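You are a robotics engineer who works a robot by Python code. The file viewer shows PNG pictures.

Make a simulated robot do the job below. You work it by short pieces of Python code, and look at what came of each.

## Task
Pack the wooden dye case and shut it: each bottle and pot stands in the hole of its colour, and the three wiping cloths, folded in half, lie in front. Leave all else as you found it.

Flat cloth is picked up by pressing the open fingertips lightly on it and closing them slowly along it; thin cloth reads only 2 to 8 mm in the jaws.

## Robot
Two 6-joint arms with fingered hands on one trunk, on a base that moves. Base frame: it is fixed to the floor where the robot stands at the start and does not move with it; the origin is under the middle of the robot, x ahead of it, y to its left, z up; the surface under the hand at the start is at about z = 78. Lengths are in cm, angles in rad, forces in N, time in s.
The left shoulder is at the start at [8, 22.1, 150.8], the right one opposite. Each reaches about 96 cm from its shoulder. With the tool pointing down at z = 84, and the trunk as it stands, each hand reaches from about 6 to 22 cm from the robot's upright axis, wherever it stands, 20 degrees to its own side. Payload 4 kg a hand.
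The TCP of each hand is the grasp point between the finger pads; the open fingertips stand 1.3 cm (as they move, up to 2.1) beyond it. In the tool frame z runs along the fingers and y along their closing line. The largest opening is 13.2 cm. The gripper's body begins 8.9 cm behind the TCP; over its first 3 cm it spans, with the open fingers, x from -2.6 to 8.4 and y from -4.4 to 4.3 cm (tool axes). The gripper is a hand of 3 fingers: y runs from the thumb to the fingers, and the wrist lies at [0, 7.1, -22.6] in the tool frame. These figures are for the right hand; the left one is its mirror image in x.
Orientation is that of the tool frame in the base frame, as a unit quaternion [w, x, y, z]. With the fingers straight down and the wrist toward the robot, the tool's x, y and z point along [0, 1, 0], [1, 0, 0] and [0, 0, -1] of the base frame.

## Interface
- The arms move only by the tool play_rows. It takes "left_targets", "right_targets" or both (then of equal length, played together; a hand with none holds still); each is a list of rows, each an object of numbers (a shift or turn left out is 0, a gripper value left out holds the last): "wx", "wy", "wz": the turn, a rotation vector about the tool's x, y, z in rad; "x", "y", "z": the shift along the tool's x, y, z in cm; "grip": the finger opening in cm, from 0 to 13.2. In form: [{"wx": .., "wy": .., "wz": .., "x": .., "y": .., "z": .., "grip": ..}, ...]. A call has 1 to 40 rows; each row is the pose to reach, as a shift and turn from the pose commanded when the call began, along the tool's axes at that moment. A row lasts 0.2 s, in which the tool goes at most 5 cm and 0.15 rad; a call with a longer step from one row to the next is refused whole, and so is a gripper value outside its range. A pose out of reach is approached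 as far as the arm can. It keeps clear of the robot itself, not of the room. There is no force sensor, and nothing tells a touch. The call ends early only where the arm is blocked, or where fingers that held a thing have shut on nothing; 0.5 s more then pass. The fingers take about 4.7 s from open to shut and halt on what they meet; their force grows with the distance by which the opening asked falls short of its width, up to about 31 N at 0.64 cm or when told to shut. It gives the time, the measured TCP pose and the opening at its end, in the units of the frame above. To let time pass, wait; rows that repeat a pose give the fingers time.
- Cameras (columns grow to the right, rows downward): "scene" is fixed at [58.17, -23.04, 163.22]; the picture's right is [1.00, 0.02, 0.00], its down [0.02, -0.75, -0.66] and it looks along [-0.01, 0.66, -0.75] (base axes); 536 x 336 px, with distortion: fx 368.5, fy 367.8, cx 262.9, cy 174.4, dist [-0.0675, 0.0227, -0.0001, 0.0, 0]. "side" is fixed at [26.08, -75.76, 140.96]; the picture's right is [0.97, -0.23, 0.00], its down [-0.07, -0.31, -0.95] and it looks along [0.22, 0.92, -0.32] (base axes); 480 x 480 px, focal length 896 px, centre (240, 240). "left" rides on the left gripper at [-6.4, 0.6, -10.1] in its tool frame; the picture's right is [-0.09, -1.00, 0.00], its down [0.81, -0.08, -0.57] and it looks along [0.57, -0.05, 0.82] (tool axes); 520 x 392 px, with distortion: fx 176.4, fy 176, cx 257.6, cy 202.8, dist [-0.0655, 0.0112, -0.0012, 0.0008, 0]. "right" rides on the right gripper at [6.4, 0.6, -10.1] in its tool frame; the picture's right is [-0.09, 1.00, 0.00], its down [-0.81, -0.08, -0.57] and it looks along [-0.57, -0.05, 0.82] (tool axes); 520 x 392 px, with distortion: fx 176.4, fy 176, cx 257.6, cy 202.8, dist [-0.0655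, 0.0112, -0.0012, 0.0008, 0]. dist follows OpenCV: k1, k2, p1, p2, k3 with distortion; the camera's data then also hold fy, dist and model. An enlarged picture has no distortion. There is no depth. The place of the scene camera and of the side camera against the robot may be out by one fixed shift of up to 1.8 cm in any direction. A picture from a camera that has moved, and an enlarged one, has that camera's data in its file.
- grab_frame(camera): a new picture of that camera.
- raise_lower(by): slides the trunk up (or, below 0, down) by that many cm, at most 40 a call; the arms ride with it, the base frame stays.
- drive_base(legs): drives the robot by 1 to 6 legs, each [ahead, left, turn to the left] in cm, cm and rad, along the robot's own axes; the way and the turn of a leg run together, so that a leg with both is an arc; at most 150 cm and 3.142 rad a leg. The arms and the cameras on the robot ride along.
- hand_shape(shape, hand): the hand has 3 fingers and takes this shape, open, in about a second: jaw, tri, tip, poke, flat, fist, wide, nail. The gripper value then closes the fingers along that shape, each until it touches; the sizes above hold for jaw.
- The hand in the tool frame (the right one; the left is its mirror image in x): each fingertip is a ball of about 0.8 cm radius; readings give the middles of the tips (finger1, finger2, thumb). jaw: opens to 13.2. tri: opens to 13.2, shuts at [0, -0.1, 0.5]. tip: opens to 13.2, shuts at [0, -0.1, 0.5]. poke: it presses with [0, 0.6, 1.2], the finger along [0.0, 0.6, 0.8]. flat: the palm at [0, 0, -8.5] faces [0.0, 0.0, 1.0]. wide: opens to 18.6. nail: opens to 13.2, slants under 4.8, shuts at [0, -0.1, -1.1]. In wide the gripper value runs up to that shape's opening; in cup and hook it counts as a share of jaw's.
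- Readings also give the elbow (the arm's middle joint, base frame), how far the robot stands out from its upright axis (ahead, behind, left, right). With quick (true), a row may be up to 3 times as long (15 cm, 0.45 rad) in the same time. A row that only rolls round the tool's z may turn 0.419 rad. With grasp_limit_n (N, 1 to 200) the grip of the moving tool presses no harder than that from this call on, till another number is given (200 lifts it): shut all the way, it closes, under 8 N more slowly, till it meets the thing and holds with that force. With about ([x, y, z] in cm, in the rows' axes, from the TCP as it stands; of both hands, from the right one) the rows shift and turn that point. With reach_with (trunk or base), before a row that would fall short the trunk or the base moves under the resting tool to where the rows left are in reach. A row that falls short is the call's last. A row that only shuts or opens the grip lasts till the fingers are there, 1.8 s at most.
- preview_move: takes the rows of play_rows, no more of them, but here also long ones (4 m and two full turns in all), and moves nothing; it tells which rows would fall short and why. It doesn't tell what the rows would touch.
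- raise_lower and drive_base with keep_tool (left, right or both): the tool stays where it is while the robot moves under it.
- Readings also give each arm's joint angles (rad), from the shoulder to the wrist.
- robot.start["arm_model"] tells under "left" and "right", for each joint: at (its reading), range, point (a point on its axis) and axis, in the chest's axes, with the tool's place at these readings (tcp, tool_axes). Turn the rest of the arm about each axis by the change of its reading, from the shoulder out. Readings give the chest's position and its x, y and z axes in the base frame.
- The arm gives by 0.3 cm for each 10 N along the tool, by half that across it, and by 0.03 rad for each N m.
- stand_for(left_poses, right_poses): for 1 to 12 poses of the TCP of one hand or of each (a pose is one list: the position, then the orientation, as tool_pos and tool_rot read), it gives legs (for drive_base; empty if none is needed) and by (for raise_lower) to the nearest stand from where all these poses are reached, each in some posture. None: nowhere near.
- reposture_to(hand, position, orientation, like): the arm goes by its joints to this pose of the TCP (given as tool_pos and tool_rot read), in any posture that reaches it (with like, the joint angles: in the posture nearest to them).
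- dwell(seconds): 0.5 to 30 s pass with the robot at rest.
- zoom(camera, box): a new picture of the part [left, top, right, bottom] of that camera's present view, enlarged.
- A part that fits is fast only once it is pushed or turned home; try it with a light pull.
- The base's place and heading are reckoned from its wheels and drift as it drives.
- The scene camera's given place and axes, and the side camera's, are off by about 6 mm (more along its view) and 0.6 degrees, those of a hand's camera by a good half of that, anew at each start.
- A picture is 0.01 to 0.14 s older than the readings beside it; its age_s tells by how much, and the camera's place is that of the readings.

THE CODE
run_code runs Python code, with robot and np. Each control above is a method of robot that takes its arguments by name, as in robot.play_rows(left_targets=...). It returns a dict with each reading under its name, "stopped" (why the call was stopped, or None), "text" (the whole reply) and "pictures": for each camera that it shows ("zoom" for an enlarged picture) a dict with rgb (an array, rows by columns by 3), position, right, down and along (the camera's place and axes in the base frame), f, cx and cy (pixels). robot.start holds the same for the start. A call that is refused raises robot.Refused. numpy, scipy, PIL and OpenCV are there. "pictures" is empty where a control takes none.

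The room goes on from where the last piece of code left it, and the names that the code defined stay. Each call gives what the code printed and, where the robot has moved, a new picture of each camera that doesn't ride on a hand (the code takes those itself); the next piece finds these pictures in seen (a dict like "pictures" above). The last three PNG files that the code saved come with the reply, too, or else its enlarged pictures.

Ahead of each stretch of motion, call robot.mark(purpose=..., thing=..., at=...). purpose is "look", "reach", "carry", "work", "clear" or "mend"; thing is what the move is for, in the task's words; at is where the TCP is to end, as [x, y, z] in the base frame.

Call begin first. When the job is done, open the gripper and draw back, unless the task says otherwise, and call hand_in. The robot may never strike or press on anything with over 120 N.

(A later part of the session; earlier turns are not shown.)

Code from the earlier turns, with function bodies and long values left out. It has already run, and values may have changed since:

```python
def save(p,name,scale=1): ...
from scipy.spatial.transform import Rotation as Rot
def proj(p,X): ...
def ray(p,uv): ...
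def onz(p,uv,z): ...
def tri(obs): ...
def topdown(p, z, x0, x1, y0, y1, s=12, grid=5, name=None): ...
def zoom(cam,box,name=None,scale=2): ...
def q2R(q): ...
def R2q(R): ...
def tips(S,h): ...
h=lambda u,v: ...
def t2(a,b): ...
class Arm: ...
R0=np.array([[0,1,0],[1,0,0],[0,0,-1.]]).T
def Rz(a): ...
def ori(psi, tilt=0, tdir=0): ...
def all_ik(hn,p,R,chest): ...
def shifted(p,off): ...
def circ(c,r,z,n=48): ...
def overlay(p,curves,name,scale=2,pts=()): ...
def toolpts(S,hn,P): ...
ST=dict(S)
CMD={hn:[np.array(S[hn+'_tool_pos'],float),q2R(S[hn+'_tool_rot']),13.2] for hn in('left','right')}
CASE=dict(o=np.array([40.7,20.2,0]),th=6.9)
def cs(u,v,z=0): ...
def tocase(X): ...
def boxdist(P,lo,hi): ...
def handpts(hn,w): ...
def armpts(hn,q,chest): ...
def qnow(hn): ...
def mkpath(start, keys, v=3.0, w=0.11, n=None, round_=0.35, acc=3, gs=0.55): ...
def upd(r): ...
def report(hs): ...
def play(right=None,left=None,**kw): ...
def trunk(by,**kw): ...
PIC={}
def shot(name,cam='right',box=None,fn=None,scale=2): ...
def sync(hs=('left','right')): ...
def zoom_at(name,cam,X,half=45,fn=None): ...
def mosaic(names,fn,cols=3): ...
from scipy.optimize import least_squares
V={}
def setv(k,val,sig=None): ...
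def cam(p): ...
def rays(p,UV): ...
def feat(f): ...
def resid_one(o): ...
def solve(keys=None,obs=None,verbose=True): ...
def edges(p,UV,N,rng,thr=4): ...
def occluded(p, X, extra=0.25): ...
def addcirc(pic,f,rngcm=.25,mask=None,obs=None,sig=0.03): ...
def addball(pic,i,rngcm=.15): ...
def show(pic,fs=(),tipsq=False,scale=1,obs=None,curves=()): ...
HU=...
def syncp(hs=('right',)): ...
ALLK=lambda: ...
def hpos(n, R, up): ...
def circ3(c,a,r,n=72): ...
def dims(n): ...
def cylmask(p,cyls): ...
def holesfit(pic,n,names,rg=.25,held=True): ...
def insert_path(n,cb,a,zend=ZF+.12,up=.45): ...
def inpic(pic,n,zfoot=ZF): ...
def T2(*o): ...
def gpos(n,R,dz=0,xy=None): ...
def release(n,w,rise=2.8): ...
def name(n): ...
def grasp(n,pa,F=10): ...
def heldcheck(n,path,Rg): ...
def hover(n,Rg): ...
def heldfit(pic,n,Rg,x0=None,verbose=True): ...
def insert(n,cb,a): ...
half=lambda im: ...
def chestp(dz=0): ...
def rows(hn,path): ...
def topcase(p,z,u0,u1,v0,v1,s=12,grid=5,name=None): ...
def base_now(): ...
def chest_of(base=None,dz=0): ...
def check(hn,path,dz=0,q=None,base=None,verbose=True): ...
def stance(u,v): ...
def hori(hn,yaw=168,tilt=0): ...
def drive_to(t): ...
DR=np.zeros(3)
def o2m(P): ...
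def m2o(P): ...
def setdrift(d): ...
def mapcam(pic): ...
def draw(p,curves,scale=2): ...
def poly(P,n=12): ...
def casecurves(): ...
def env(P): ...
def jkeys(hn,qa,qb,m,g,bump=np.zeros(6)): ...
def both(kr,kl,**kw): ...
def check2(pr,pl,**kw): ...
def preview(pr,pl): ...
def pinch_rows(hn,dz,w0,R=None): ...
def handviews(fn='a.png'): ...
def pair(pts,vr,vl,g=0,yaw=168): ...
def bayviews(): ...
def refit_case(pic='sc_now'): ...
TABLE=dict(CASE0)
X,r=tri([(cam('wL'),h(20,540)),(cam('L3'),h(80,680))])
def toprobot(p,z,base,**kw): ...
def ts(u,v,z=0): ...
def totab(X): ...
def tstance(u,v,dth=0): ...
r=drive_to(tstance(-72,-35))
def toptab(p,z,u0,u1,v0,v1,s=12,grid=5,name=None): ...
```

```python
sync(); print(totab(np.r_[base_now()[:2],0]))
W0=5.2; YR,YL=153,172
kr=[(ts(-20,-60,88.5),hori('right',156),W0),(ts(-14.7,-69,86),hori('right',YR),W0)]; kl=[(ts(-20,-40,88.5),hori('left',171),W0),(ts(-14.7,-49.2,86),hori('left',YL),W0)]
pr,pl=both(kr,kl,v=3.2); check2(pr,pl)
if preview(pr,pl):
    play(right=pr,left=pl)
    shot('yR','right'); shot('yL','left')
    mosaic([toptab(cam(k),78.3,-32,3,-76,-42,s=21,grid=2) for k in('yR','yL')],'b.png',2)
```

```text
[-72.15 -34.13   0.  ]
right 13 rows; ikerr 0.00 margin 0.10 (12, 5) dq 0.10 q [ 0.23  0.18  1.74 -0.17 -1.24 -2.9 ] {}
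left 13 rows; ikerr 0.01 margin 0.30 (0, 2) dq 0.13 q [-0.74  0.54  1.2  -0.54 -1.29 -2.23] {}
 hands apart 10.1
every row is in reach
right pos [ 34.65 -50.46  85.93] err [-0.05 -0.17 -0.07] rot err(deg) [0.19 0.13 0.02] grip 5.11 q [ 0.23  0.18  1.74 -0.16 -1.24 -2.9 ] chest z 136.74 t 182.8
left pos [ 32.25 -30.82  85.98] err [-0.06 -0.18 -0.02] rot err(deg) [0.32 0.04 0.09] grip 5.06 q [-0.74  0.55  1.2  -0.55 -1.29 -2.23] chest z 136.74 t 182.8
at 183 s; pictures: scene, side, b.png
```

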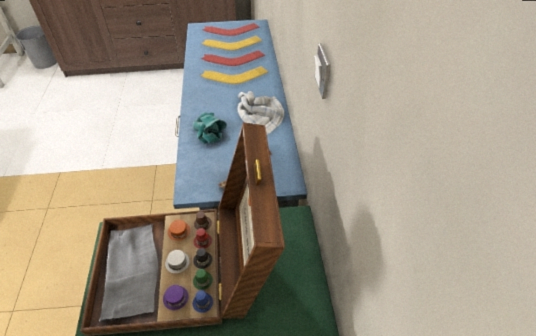

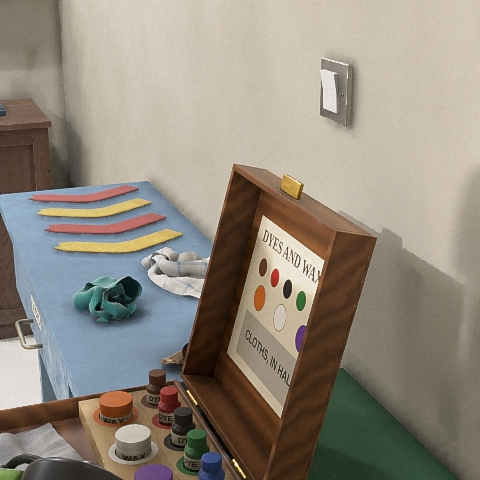

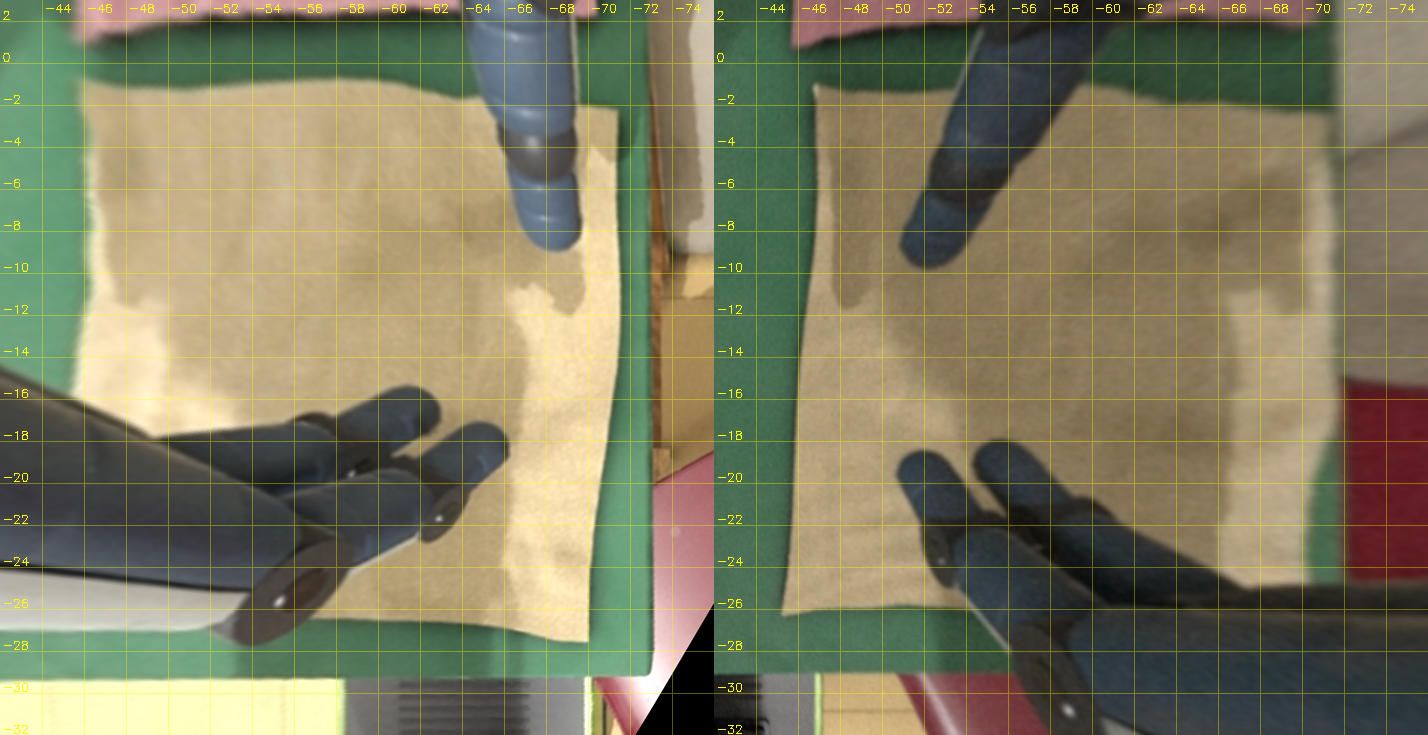

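```python
syncp(('left','right'))
def pinch(gr,gl,yr,yl,thing):
    Rr,Rl=hori('right',yr,-1.2),hori('left',yl,-1.2)
    pr,pl=both([(gr+[0,0,1.4],Rr,W0),(gr,None,W0,.45)],[(gl+[0,0,1.4],Rl,W0),(gl,None,W0,.45)],v=2.2,acc=2,round_=.15)
    check2(pr,pl); play(right=pr,left=pl)
    robot.mark(purpose='work',thing=thing,at=gr.round(1).tolist())
    ws=list(np.arange(W0-.35,1.25,-.35))+[0,0]
    play(right=[(gr,Rr,float(w)) for w in ws],left=[(gl,Rl,float(w)) for w in ws],grasp_limit_n=20); print(ST['right_fingertips'],ST['left_fingertips'])
    handviews()
pinch(ts(-14.65,-68.6,78.98),ts(-13.7,-48.4,79.04),YR,YL,'yellow wiping cloth')
mosaic([toptab(cam(k),78.3,-32,3,-76,-42,s=21,grid=2) for k in('wR','wL')],'b.png',2)
```

```text
right 8 rows; ikerr 0.01 margin 0.10 (0, 5) dq 0.05 q [ 0.22  0.16  1.56 -0.19 -1.07 -2.86] {'hand-table': (-0.5, 7, 12)}
left 8 rows; ikerr 0.01 margin 0.73 (0, 4) dq 0.07 q [-0.71  0.57  0.94 -0.56 -1.1  -2.14] {'hand-table': (-0.5, 7, 12)}
 hands apart 10.1
right pos [ 34.78 -49.83  79.43] err [0.07 0.06 0.45] rot err(deg) [ 0.01 -0.59  0.02] grip 5.11 q [ 0.21  0.17  1.56 -0.2  -1.07 -2.85] chest z 136.76 t 185.0
left pos [ 33.24 -29.69  79.52] err [0.03 0.03 0.48] rot err(deg) [ 0.23 -0.53  0.02] grip 5.09 q [-0.71  0.57  0.96 -0.56 -1.11 -2.15] chest z 136.76 t 185.0
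STOPPED stopped in row 2 (right hand): the held thing left the tool; the commanded pose is now the measured one time_s: 186.8
left_tool_pos: [33.25, -29.86, 79.55]
left_tool_rot: [0.008, 0.794, -0.608, -0.008]
left_grip_width: 4.61
left_shape: jaw
left_fingertips: [[-1.19, 3.27, 0.66], [1.2, 3.5, 0.56], [-0.01, -2.97, 0.41]]
left_joint angles: [-0.709, 0.579, 0.0, 0.953, -0.553, -1.114, -2.152]
left_elbow: [-1.6, -12.8, 107.4]
right_tool_pos: [34.74, -49.69, 79.43]
right_tool_rot: [-0.007, -0.576, 0.817, 0.008]
right_grip_width: 4.37
right_shape: jaw
right_fingertips: [[1.2, 3.19, 0.58], [-1.25, 3.07, 0.71], [-0.02, -3.03, 0.36]]
right_joint angles: [0.209, 0.171, 0.0, 1.564, -0.185, -1.079, -2.852]
rig
right pos [ 34.74 -49.69  79.43] err [0.03 0.2  0.45] rot err(deg) [ 0.44 -0.01  0.18] grip 4.37 q [ 0.21  0.17  1.56 -0.18 -1.08 -2.85] chest z 136.74 t 186.8
left pos [ 33.25 -29.86  79.55] err [ 0.04 -0.14  0.51] rot err(deg) [-0.02  0.09 -0.07] grip 4.61 q [-0.71  0.58  0.95 -0.55 -1.11 -2.15] chest z 136.74 t 186.8
[[1.2, 3.19, 0.58], [-1.25, 3.07, 0.71], [-0.02, -3.03, 0.36]] [[-1.19, 3.27, 0.66], [1.2, 3.5, 0.56], [-0.01, -2.97, 0.41]]
at 187 s; pictures: scene, side, a.png, b.png
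```

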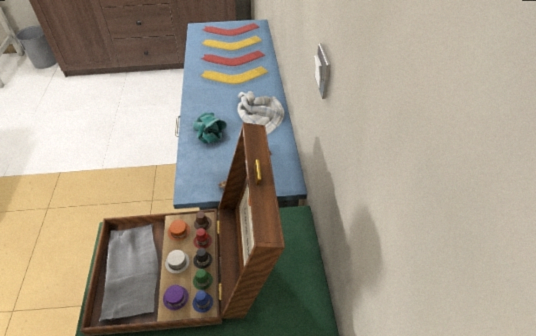

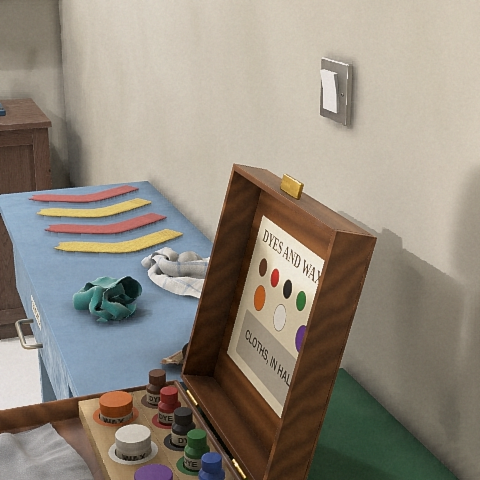

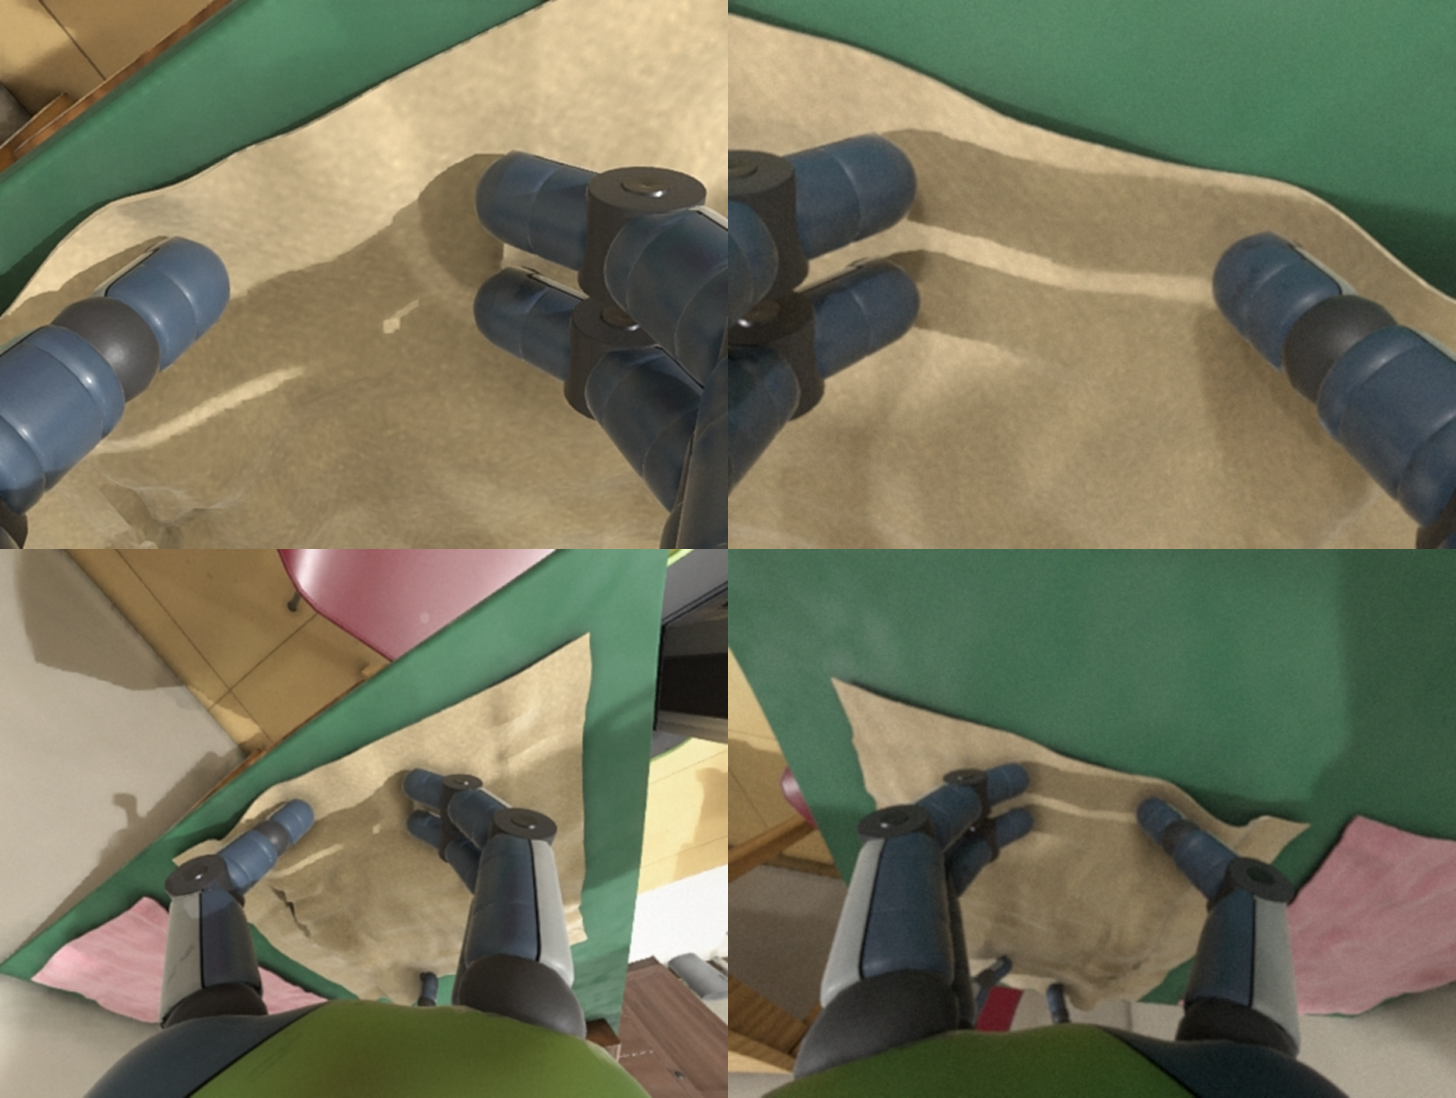

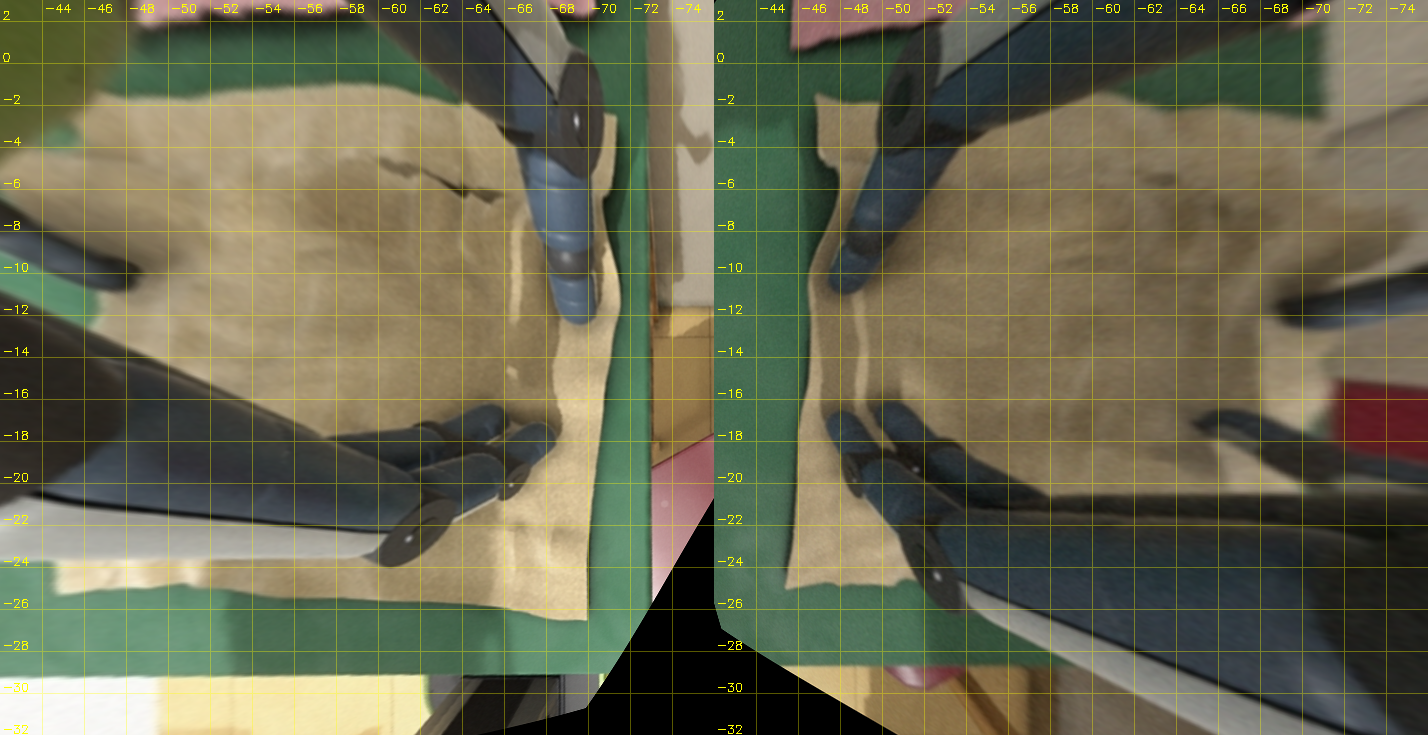

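```python
sync()
def pinch_now(gr,gl,yr,yl,tilt=-3.0,up=1.0,w0=None):
    w0=w0 or W0; out={}
    for hn,g,y in(('right',gr,yr),('left',gl,yl)):
        R=Rz(CASE['th']+(y if hn=='right' else -y))@Rot.from_euler('y',-tilt,degrees=True).inv().as_matrix().T@R0
        # lean about the tool's own x so that the thumb (-y) goes down
        R=hori(hn,y)@Rot.from_euler('x',tilt,degrees=True).as_matrix()
        assert (R@np.array([0,-1,0]))[2]<0
        out[hn]=R
    return out
Rs=pinch_now(None,None,YR,YL)
gr,gl=ts(-13.7,-68.5,79.0),ts(-12.7,-48.5,79.06)
def seq(hn,g):
    c=CMD[hn][0]; R=Rs[hn]
    return [(c+[0,0,.7],R,CMD[hn][2] if False else 4.8),(g+[0,0,1.2],R,W0),(g+[0,0,1.0],R,W0),(g+[0,0,.55],R,W0),(g+[0,0,.2],R,W0),(g,R,W0)]+[(g,R,float(w)) for w in list(np.arange(W0-.4,1.25,-.4))+[0,0]]
robot.mark(purpose='mend',thing='yellow wiping cloth',at=gr.round(1).tolist())
r=play(right=seq('right',gr),left=seq('left',gl),grasp_limit_n=20); print(ST['right_fingertips'],ST['left_fingertips'])
handviews(); mosaic([toptab(cam(k),78.3,-32,3,-76,-42,s=21,grid=2) for k in('wR','wL')],'b.png',2)
```

```text
right pos [ 35.83 -49.79  79.29] err [ 0.19 -0.11  0.29] rot err(deg) [-0.13 -0.51 -0.23] grip 0.05 q [ 0.21  0.21  1.51 -0.18 -1.09 -2.85] chest z 136.75 t 195.6
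left pos [ 34.23 -29.69  79.23] err [0.01 0.01 0.17] rot err(deg) [ 0.19 -0.28 -0.08] grip 0.77 q [-0.69  0.62  0.87 -0.53 -1.08 -2.16] chest z 136.75 t 195.6
[[1.23, 0.59, 0.32], [-1.29, 0.31, 0.4], [0.01, -0.65, 0.11]] [[-1.23, 0.78, 0.28], [1.18, 0.69, 0.26], [0.05, -0.49, 0.09]]
at 196 s; pictures: scene, side, a.png, b.png
```

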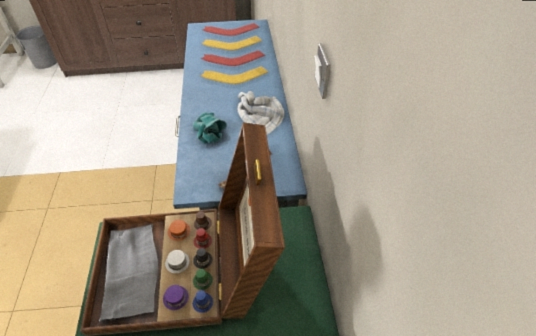

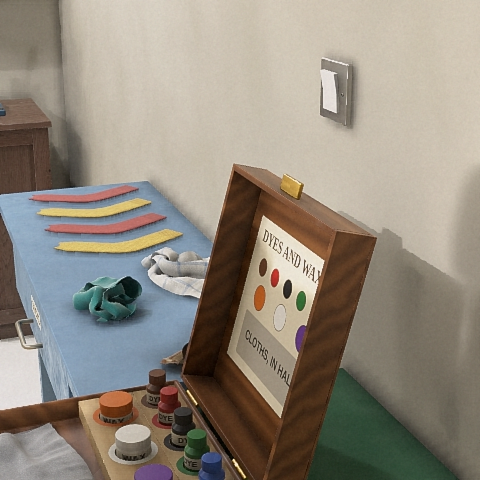

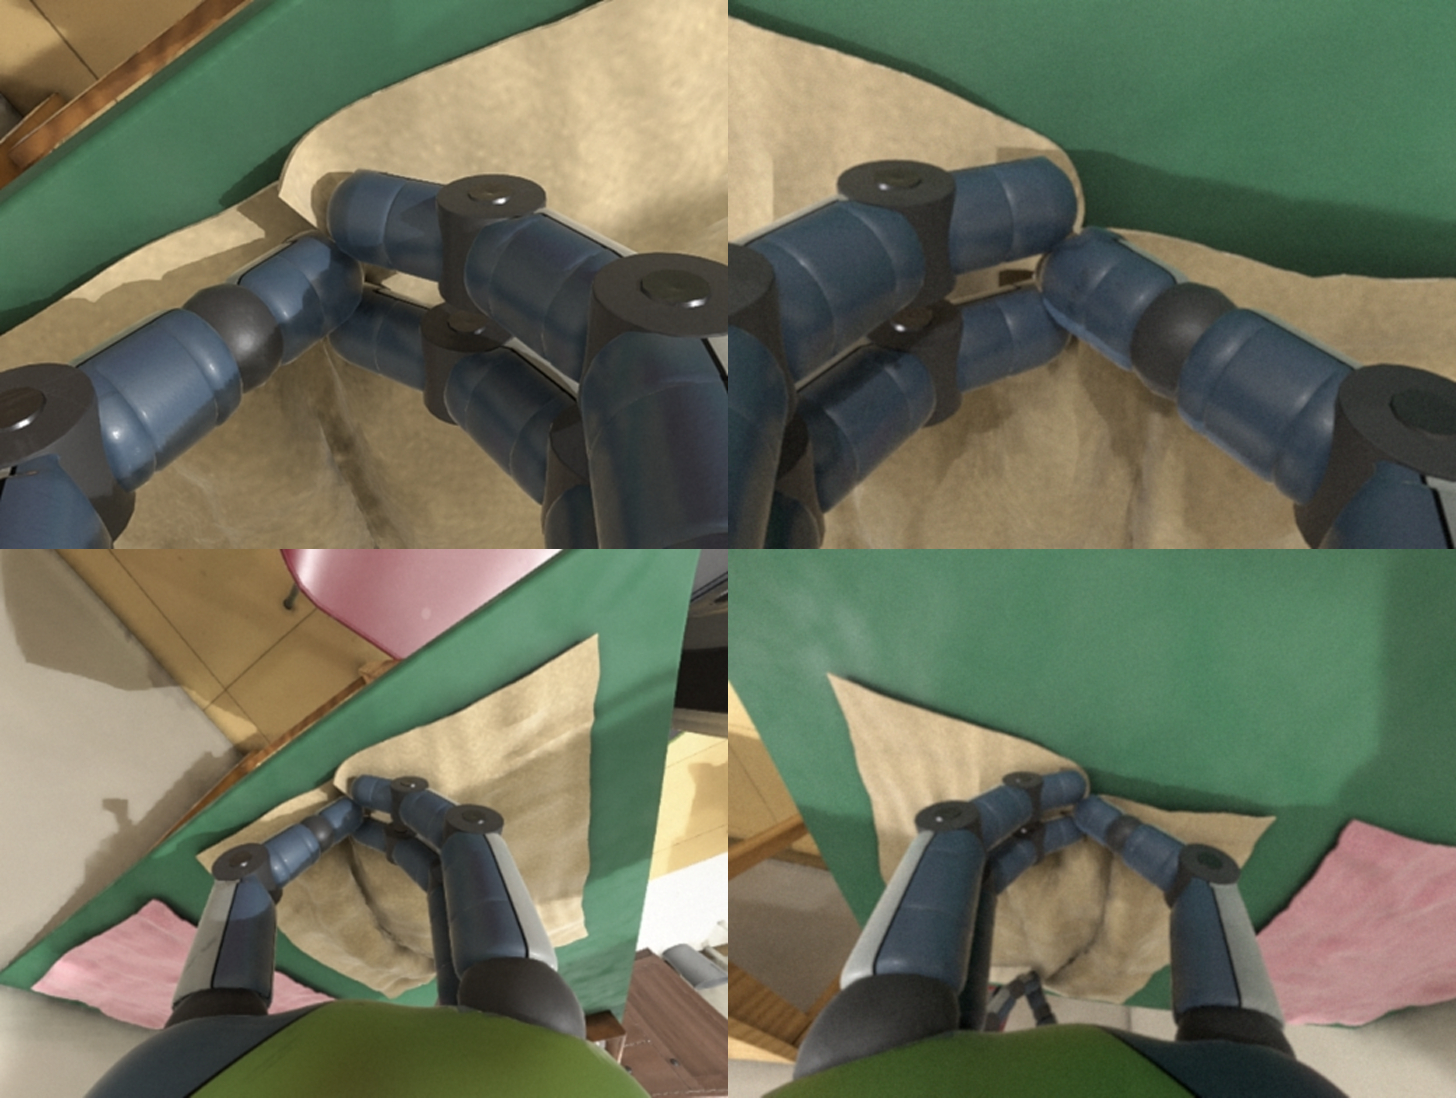

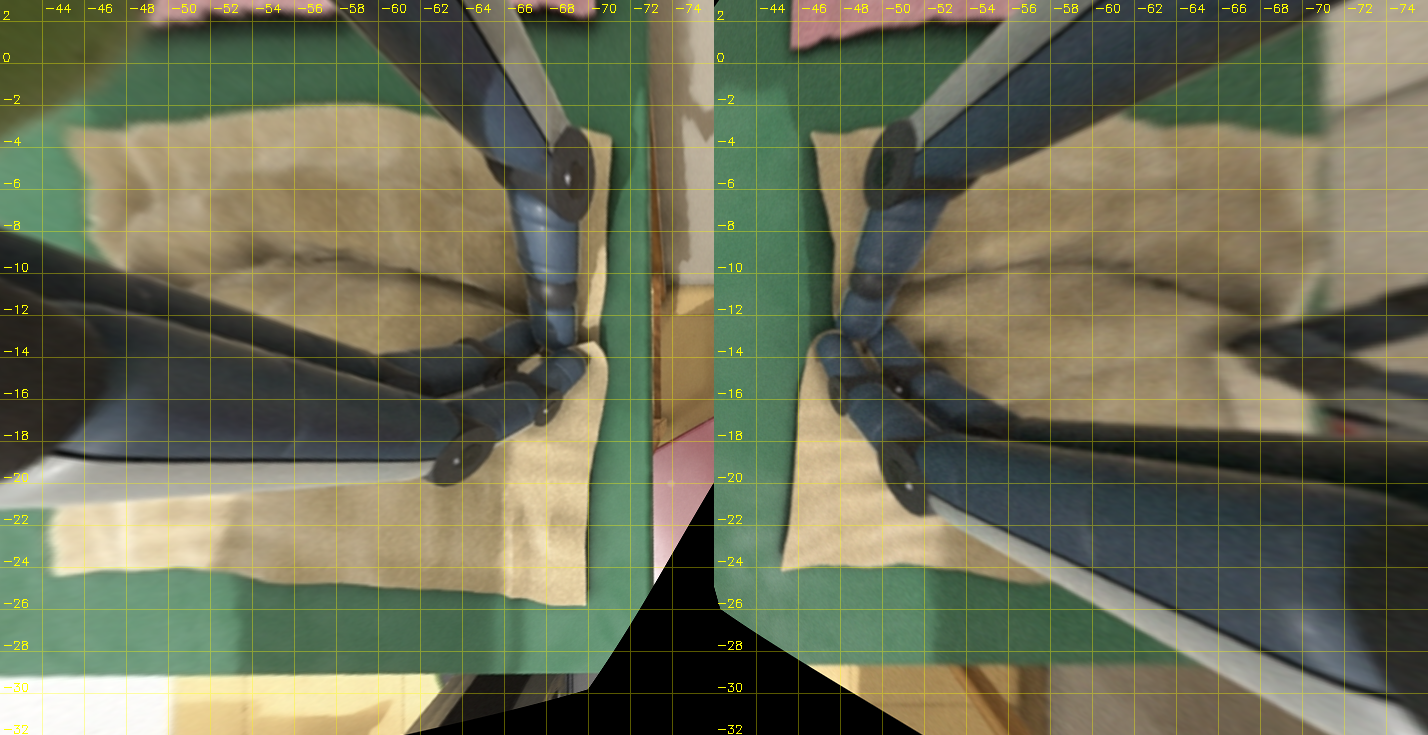

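```python
robot.mark(purpose='carry',thing='yellow wiping cloth',at=cs(-21,-10,82).round(1).tolist())
pr,pl=both([(ts(-13.7,-68.3,81.8),hori('right',YR),0)],[(ts(-12.7,-48.6,81.8),hori('left',YL),0)],v=.6,acc=1)
play(right=pr,left=pl); print(ST['right_fingertips'],ST['left_fingertips'])
handviews()
zoom_at('xR','right',np.array(ST['left_tool_pos'])+[0,-2,-1],60); zoom_at('xL','left',np.array(ST['right_tool_pos'])+[0,2,-1],60); mosaic(['xR','xL'],'b.png',2)
```

```text
right pos [ 35.69 -49.6   81.64] err [ 0.08 -0.12 -0.16] rot err(deg) [-0.    0.   -0.14] grip 0.0 q [ 0.2   0.18  1.61 -0.19 -1.12 -2.85] chest z 136.74 t 197.5
left pos [ 34.25 -29.7   81.58] err [ 0.02  0.1  -0.22] rot err(deg) [ 0.14  0.18 -0.07] grip 0.62 q [-0.7   0.58  1.01 -0.56 -1.15 -2.18] chest z 136.74 t 197.5
[[1.23, 0.59, 0.32], [-1.29, 0.31, 0.4], [-0.08, -0.48, 0.21]] [[-1.17, 0.7, 0.27], [1.16, 0.6, 0.33], [0.05, -0.49, 0.09]]
at 198 s; pictures: scene, side, a.png, b.png
```

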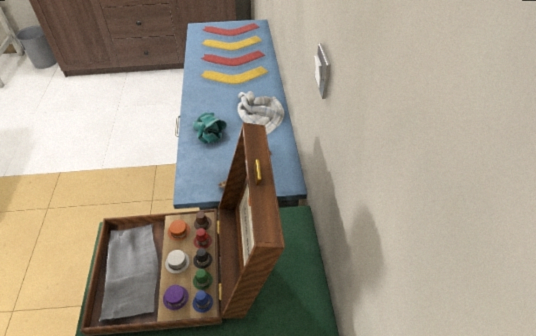

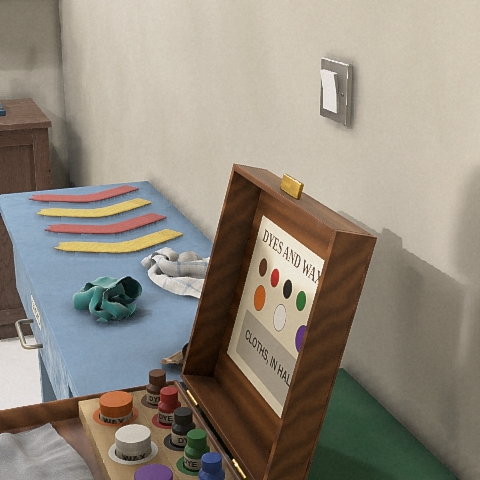

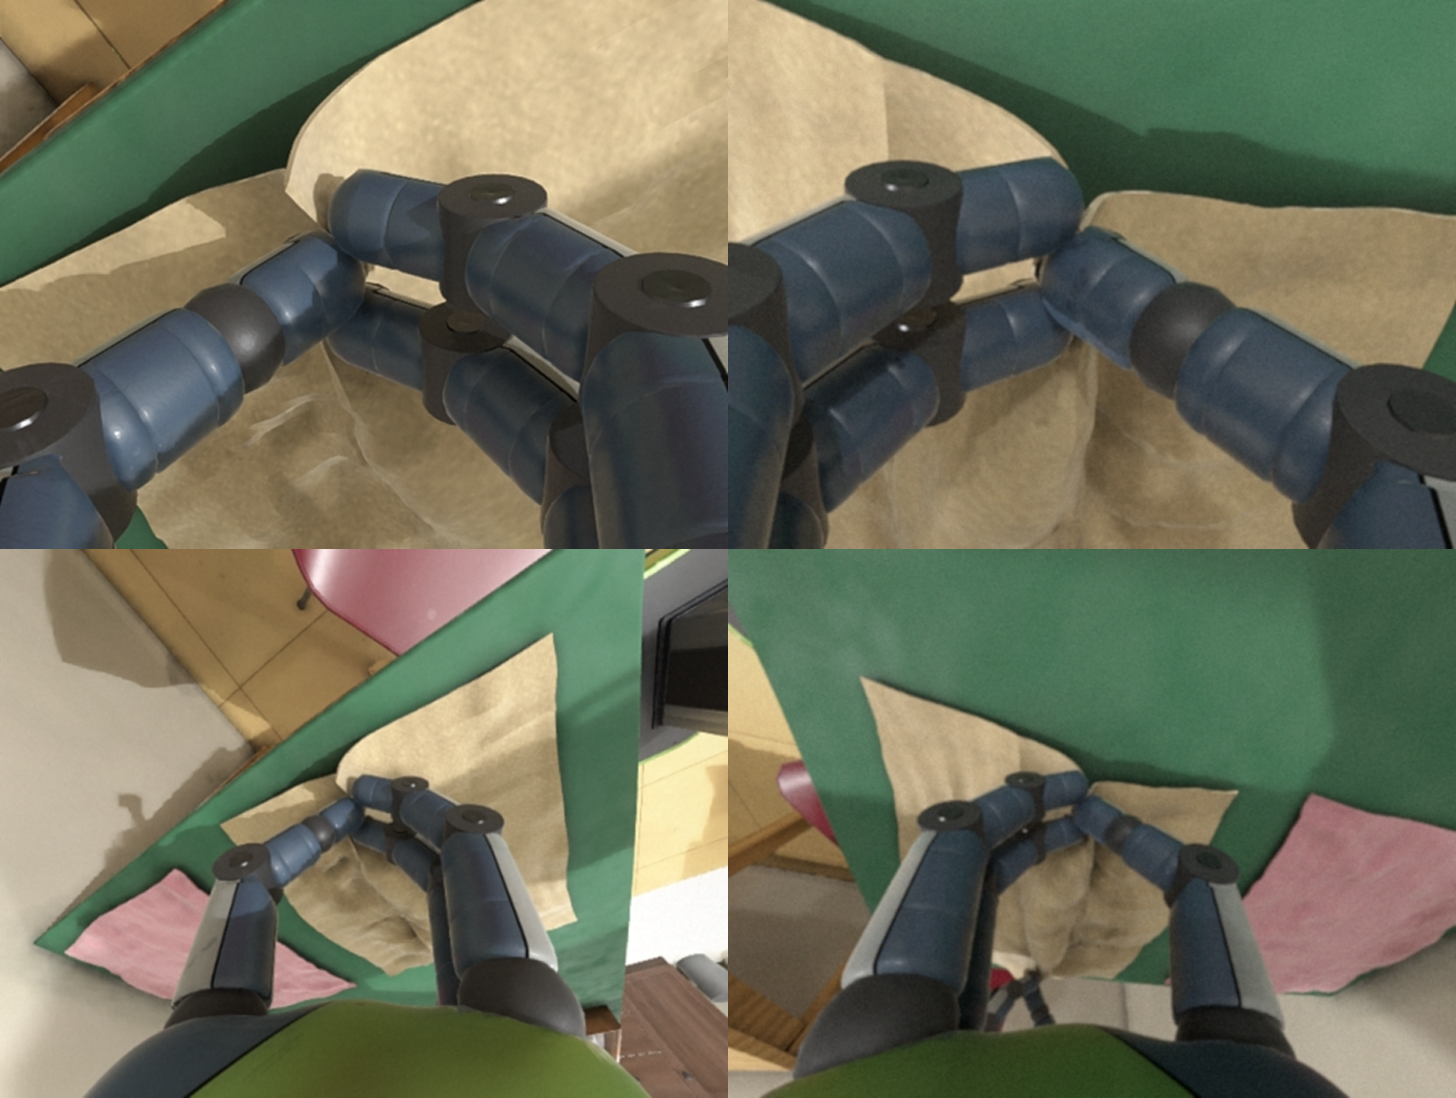

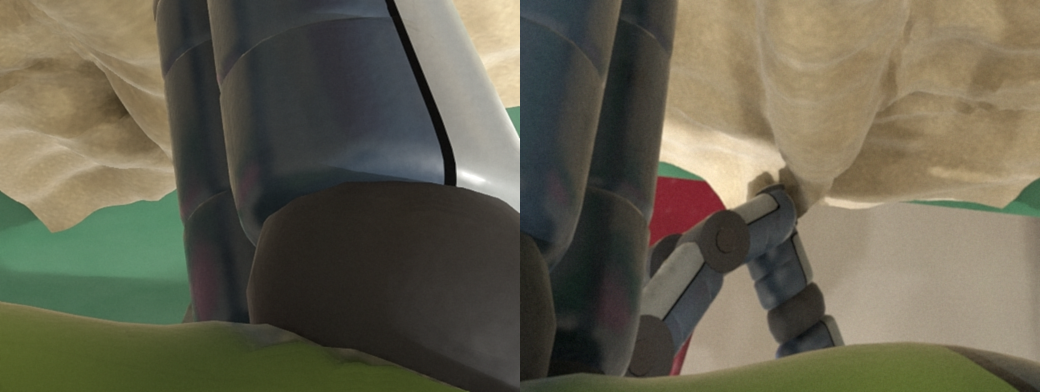

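```python
bt=totab(np.r_[base_now()[:2],0]); uc=bt[0]+46; vc=bt[1]
kr=[(ts(-13.9,-68,88),hori('right',151),0),(ts(-14.5,-66,93.5),hori('right',151),0),(ts(-18,-58,96),hori('right',153),0,2),(ts(uc,vc-9.85,96),hori('right',157),0,2.4)]
kl=[(ts(-13.1,-48.3,88),hori('left',172),0),(ts(-14,-46.3,93.5),hori('left',172),0),(ts(-17.8,-38.3,96),hori('left',171),0,2),(ts(uc,vc+9.85,96),hori('left',169),0,2.4)]
pr,pl=both(kr,kl,v=1.4,acc=3,round_=.5); check2(pr,pl)
print([round(float(np.linalg.norm(a[0]-b[0])),1) for a,b in zip(pr,pl)])
if preview(pr,pl):
    r=play(right=pr,left=pl); handviews()
```

```text
right 24 rows; ikerr 0.01 margin 0.15 (0, 5) dq 0.06 q [-0.44  0.05  2.22 -0.51 -1.74 -2.52] {'hand-table': (2.6, 0, 0)}
left 24 rows; ikerr 0.01 margin 0.32 (23, 5) dq 0.07 q [-0.42  0.03  2.24 -0.38 -1.67 -2.68] {'hand-table': (2.6, 0, 0)}
 hands apart 9.9
[19.7, 19.7, 19.7, 19.7, 19.7, 19.7, 19.7, 19.7, 19.7, 19.7, 19.7, 19.7, 19.7, 19.7, 19.7, 19.7, 19.7, 19.7, 19.7, 19.7, 19.7, 19.7, 19.7, 19.7]
every row is in reach
right pos [ 20.33 -26.77  95.76] err [ 0.03  0.12 -0.24] rot err(deg) [ 0.07 -0.09 -0.03] grip 0.0 q [-0.45  0.06  2.21 -0.51 -1.73 -2.52] chest z 136.74 t 203.7
left pos [17.8  -7.31 95.8 ] err [-0.13  0.02 -0.2 ] rot err(deg) [ 0.07  0.09 -0.37] grip 0.62 q [-0.42  0.03  2.23 -0.38 -1.66 -2.69] chest z 136.74 t 203.7
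at 204 s; pictures: scene, side, a.png
```

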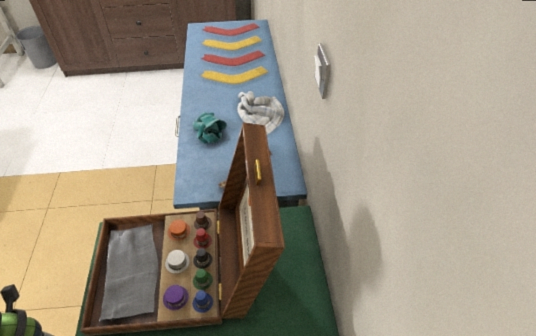

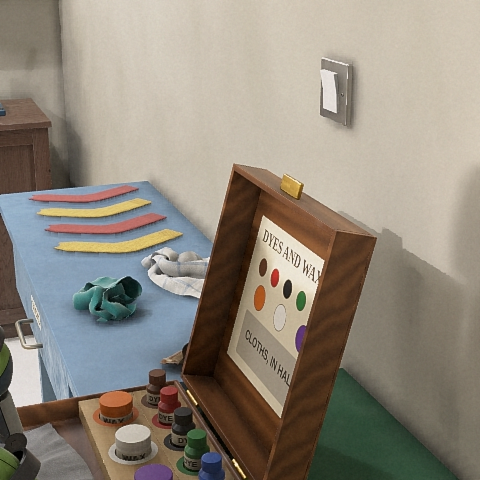

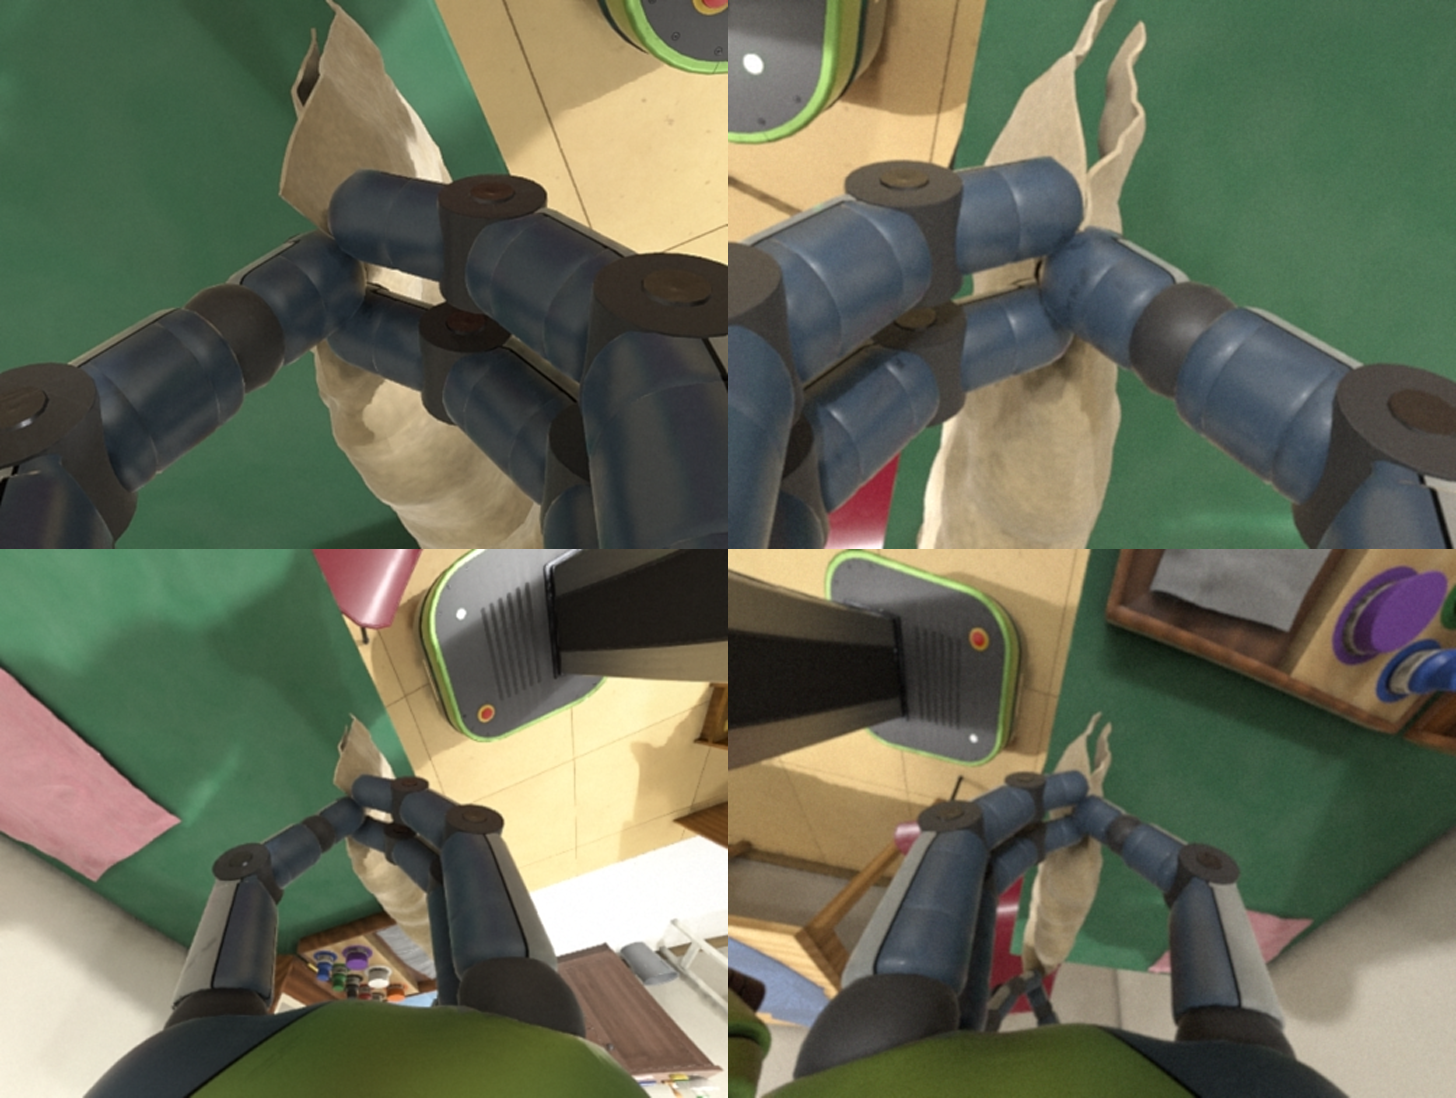

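```python
r=drive_to(stance(-60.5,0.5))
shot('bR','right'); shot('bL','left')
mosaic([draw(cam('bR'),casecurves(),2),draw(cam('bL'),casecurves(),2)],'a.png',1)
shot('bS','scene',[40,150,270,336],'b.png')
print(tocase(ST['right_tool_pos']),tocase(ST['left_tool_pos']))
```

```text
base [-19.77  12.57   0.12] wanted [-19.71  12.92   0.13] stopped None
left pos [24.86 27.87 95.76] err [ 0.17 -0.07 -0.24] rot err(deg) [ 0.    0.   -0.43] grip 0.62 q [-0.42  0.04  2.23 -0.38 -1.66 -2.69] chest z 136.74 t 206.6
right pos [27.34  8.4  95.81] err [ 0.25  0.01 -0.19] rot err(deg) [-0.18 -0.14 -0.18] grip 0.0 q [-0.45  0.06  2.2  -0.52 -1.73 -2.52] chest z 136.74 t 206.6
[-14.39  -9.87  95.81] [-14.41   9.75  95.76]
at 207 s; pictures: scene, side, a.png, b.png
```

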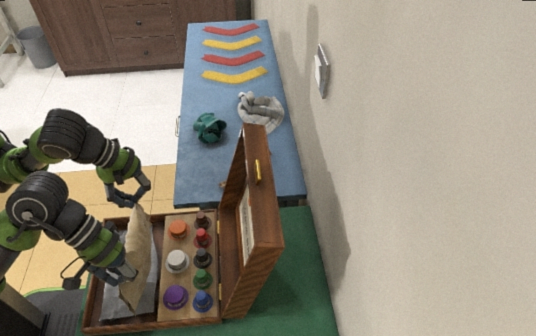

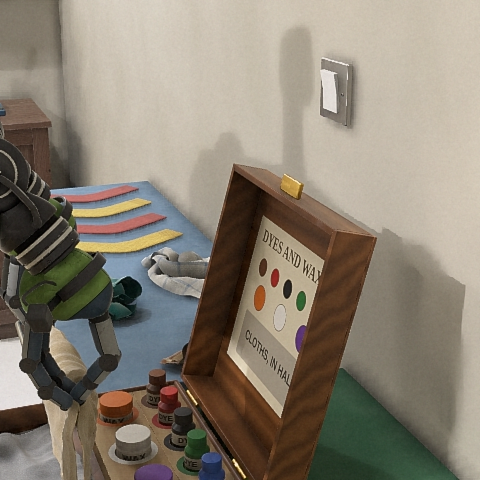

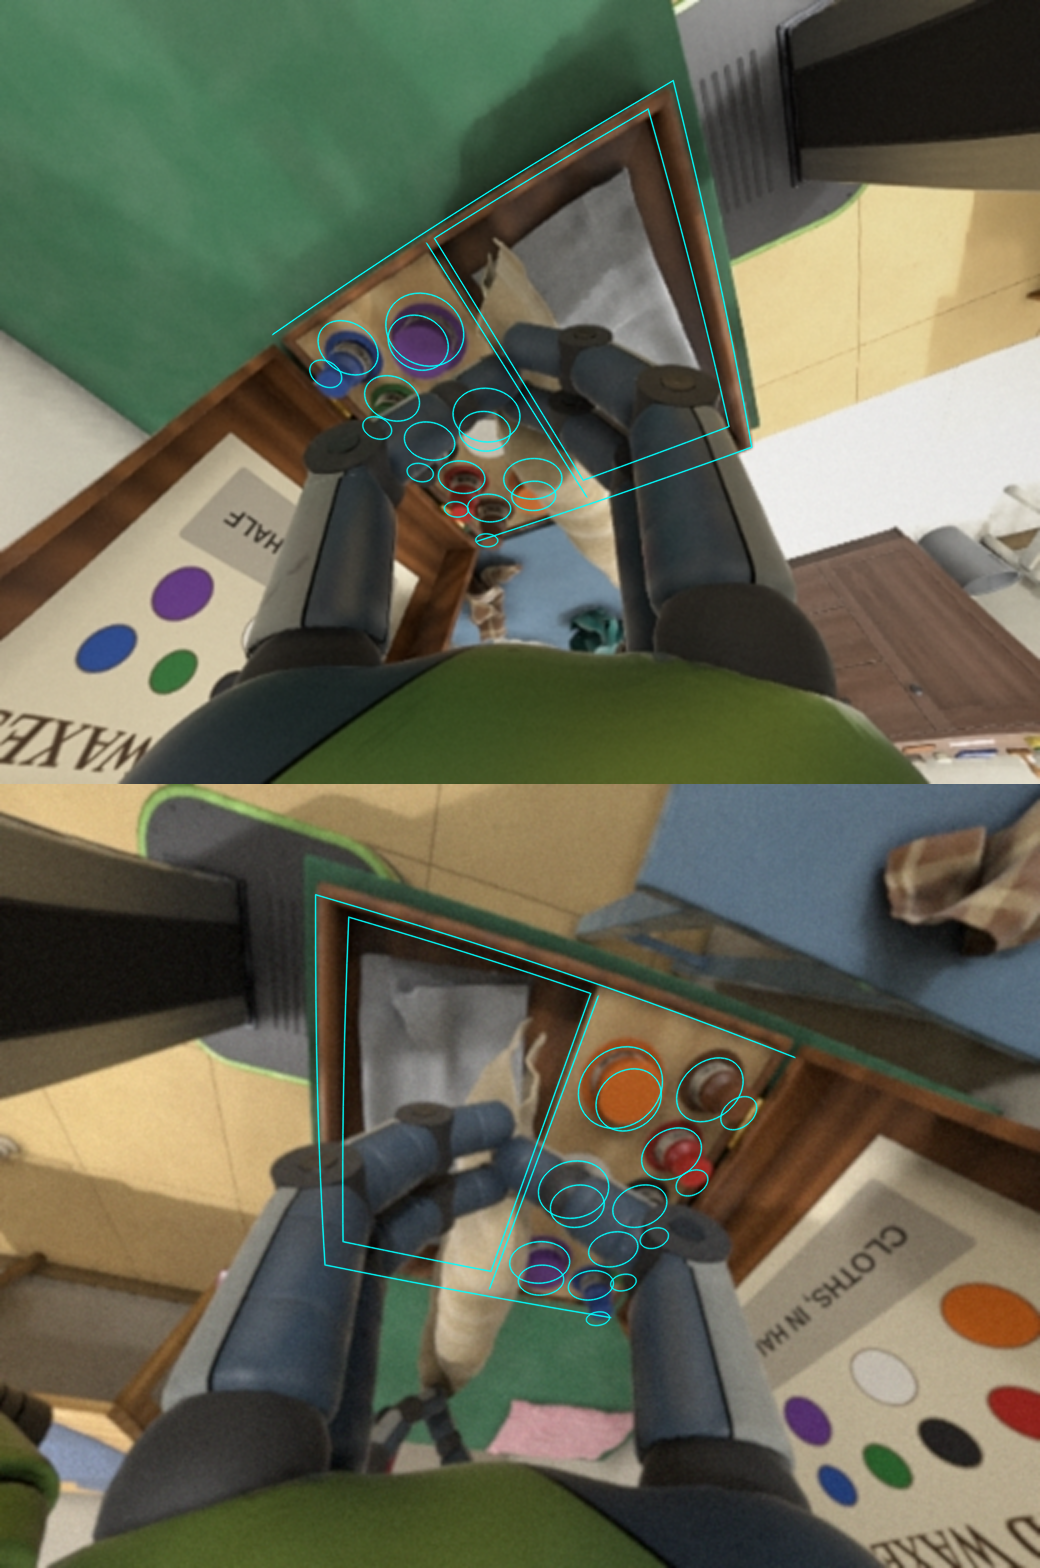

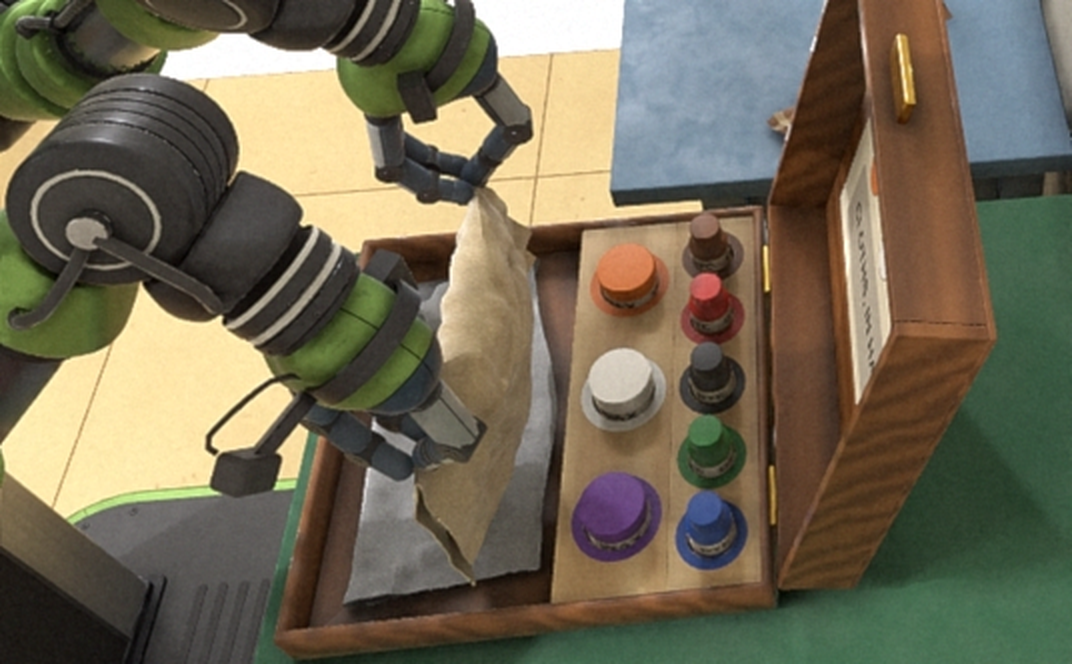

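```python
def fitdrift(spec):
    # spec: {pic:[ring names]}
    for rg in(.7,.35,.18):
        E=[]
        for pic,names in spec.items():
            p=mapcam(pic)
            cyl=[(V['h_'+k],dims(k)[1]-.1,V['zi'][0]+.3,78.9+dims(k)[2]) for k in HU]
            for n in names:
                c,r,z=feat(('ring',n)); X=circ(c,r,z,72)[:-1]; uv,d=proj(p,X); tg=np.roll(uv,-1,0)-np.roll(uv,1,0); N=np.c_[tg[:,1],-tg[:,0]]; N/=np.linalg.norm(N,axis=1)[:,None]
                m=cylmask(p,cyl)(X,uv)&~occluded(cam(pic),m2o(X),.4)
                if m.sum()>4:
                    e=edges(PIC[pic],uv[m],N[m],rg*p['f']/d.mean())
                    if len(e)>4: E.append((pic,n,e))
        def f(x):
            setdrift(x); o=[]
            for pic,n,e in E:
                org,d=rays(mapcam(pic),e); c,r,z=feat(('ring',n)); X=org+d*((z-org[2])/d[:,2])[:,None]; o.append((np.linalg.norm(X[:,:2]-c,axis=1)-r)/.05)
            return np.concatenate(o+[[x[2]/.1]])
        s=least_squares(f,DR.copy(),loss='cauchy'); setdrift(s.x)
    print('drift',DR,'rms',np.median(np.abs(s.fun))*.05,[(a,b,len(c)) for a,b,c in E])
zoom_at('dR','right',cs(-4,-9,82),60); zoom_at('dL','left',cs(-4,9,82),60)
setdrift([0,-.4,0]); fitdrift({'dR':['purple','blue','green'],'dL':['orange','brown','red']})
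mosaic([draw(cam(k),casecurves(),1) for k in('dR','dL')],'a.png',2)
def T2o(a,b):
    q=lambda n:(mapcam(n) if PIC[n]['cam'] in('left','right') else cam(n))
    X,r=tri([(q(n),h(*uv)) for n,uv in(a,b)]); return tocase(m2o(X)),r
print('near right',T2o(('bR',(496,238)),('bS',(474,585))),'far right',T2o(('bR',(490,253)),('bS',(472,565))))
for nm,uv in(('near left',(530,235)),('far left',(544,248))): print(nm,[tocase(onz(cam('bL'),h(*uv),z)) for z in(83,84,85)])
print(tocase(ST['right_tool_pos']),tocase(ST['left_tool_pos']))
```

```text
drift [ 0.14 -0.43 -0.66] rms 0.03664468946474386 [('dR', 'purple', 14), ('dR', 'blue', 16), ('dR', 'green', 5), ('dL', 'orange', 49), ('dL', 'brown', 52), ('dL', 'red', 52)]
near right (array([-14.86, -13.05,  81.95]), array([0.18, 0.18])) far right (array([-14.4 , -12.76,  84.4 ]), array([0.15, 0.15]))
near left [array([-13.9 ,  11.75,  83.  ]), array([-13.97,  11.89,  84.  ]), array([-14.05,  12.03,  85.  ])]
far left [array([-12.88,  11.27,  83.  ]), array([-13.  ,  11.43,  84.  ]), array([-13.13,  11.59,  85.  ])]
[-14.49 -10.29  95.81] [-14.29   9.33  95.76]
at 207 s; pictures: a.png
```

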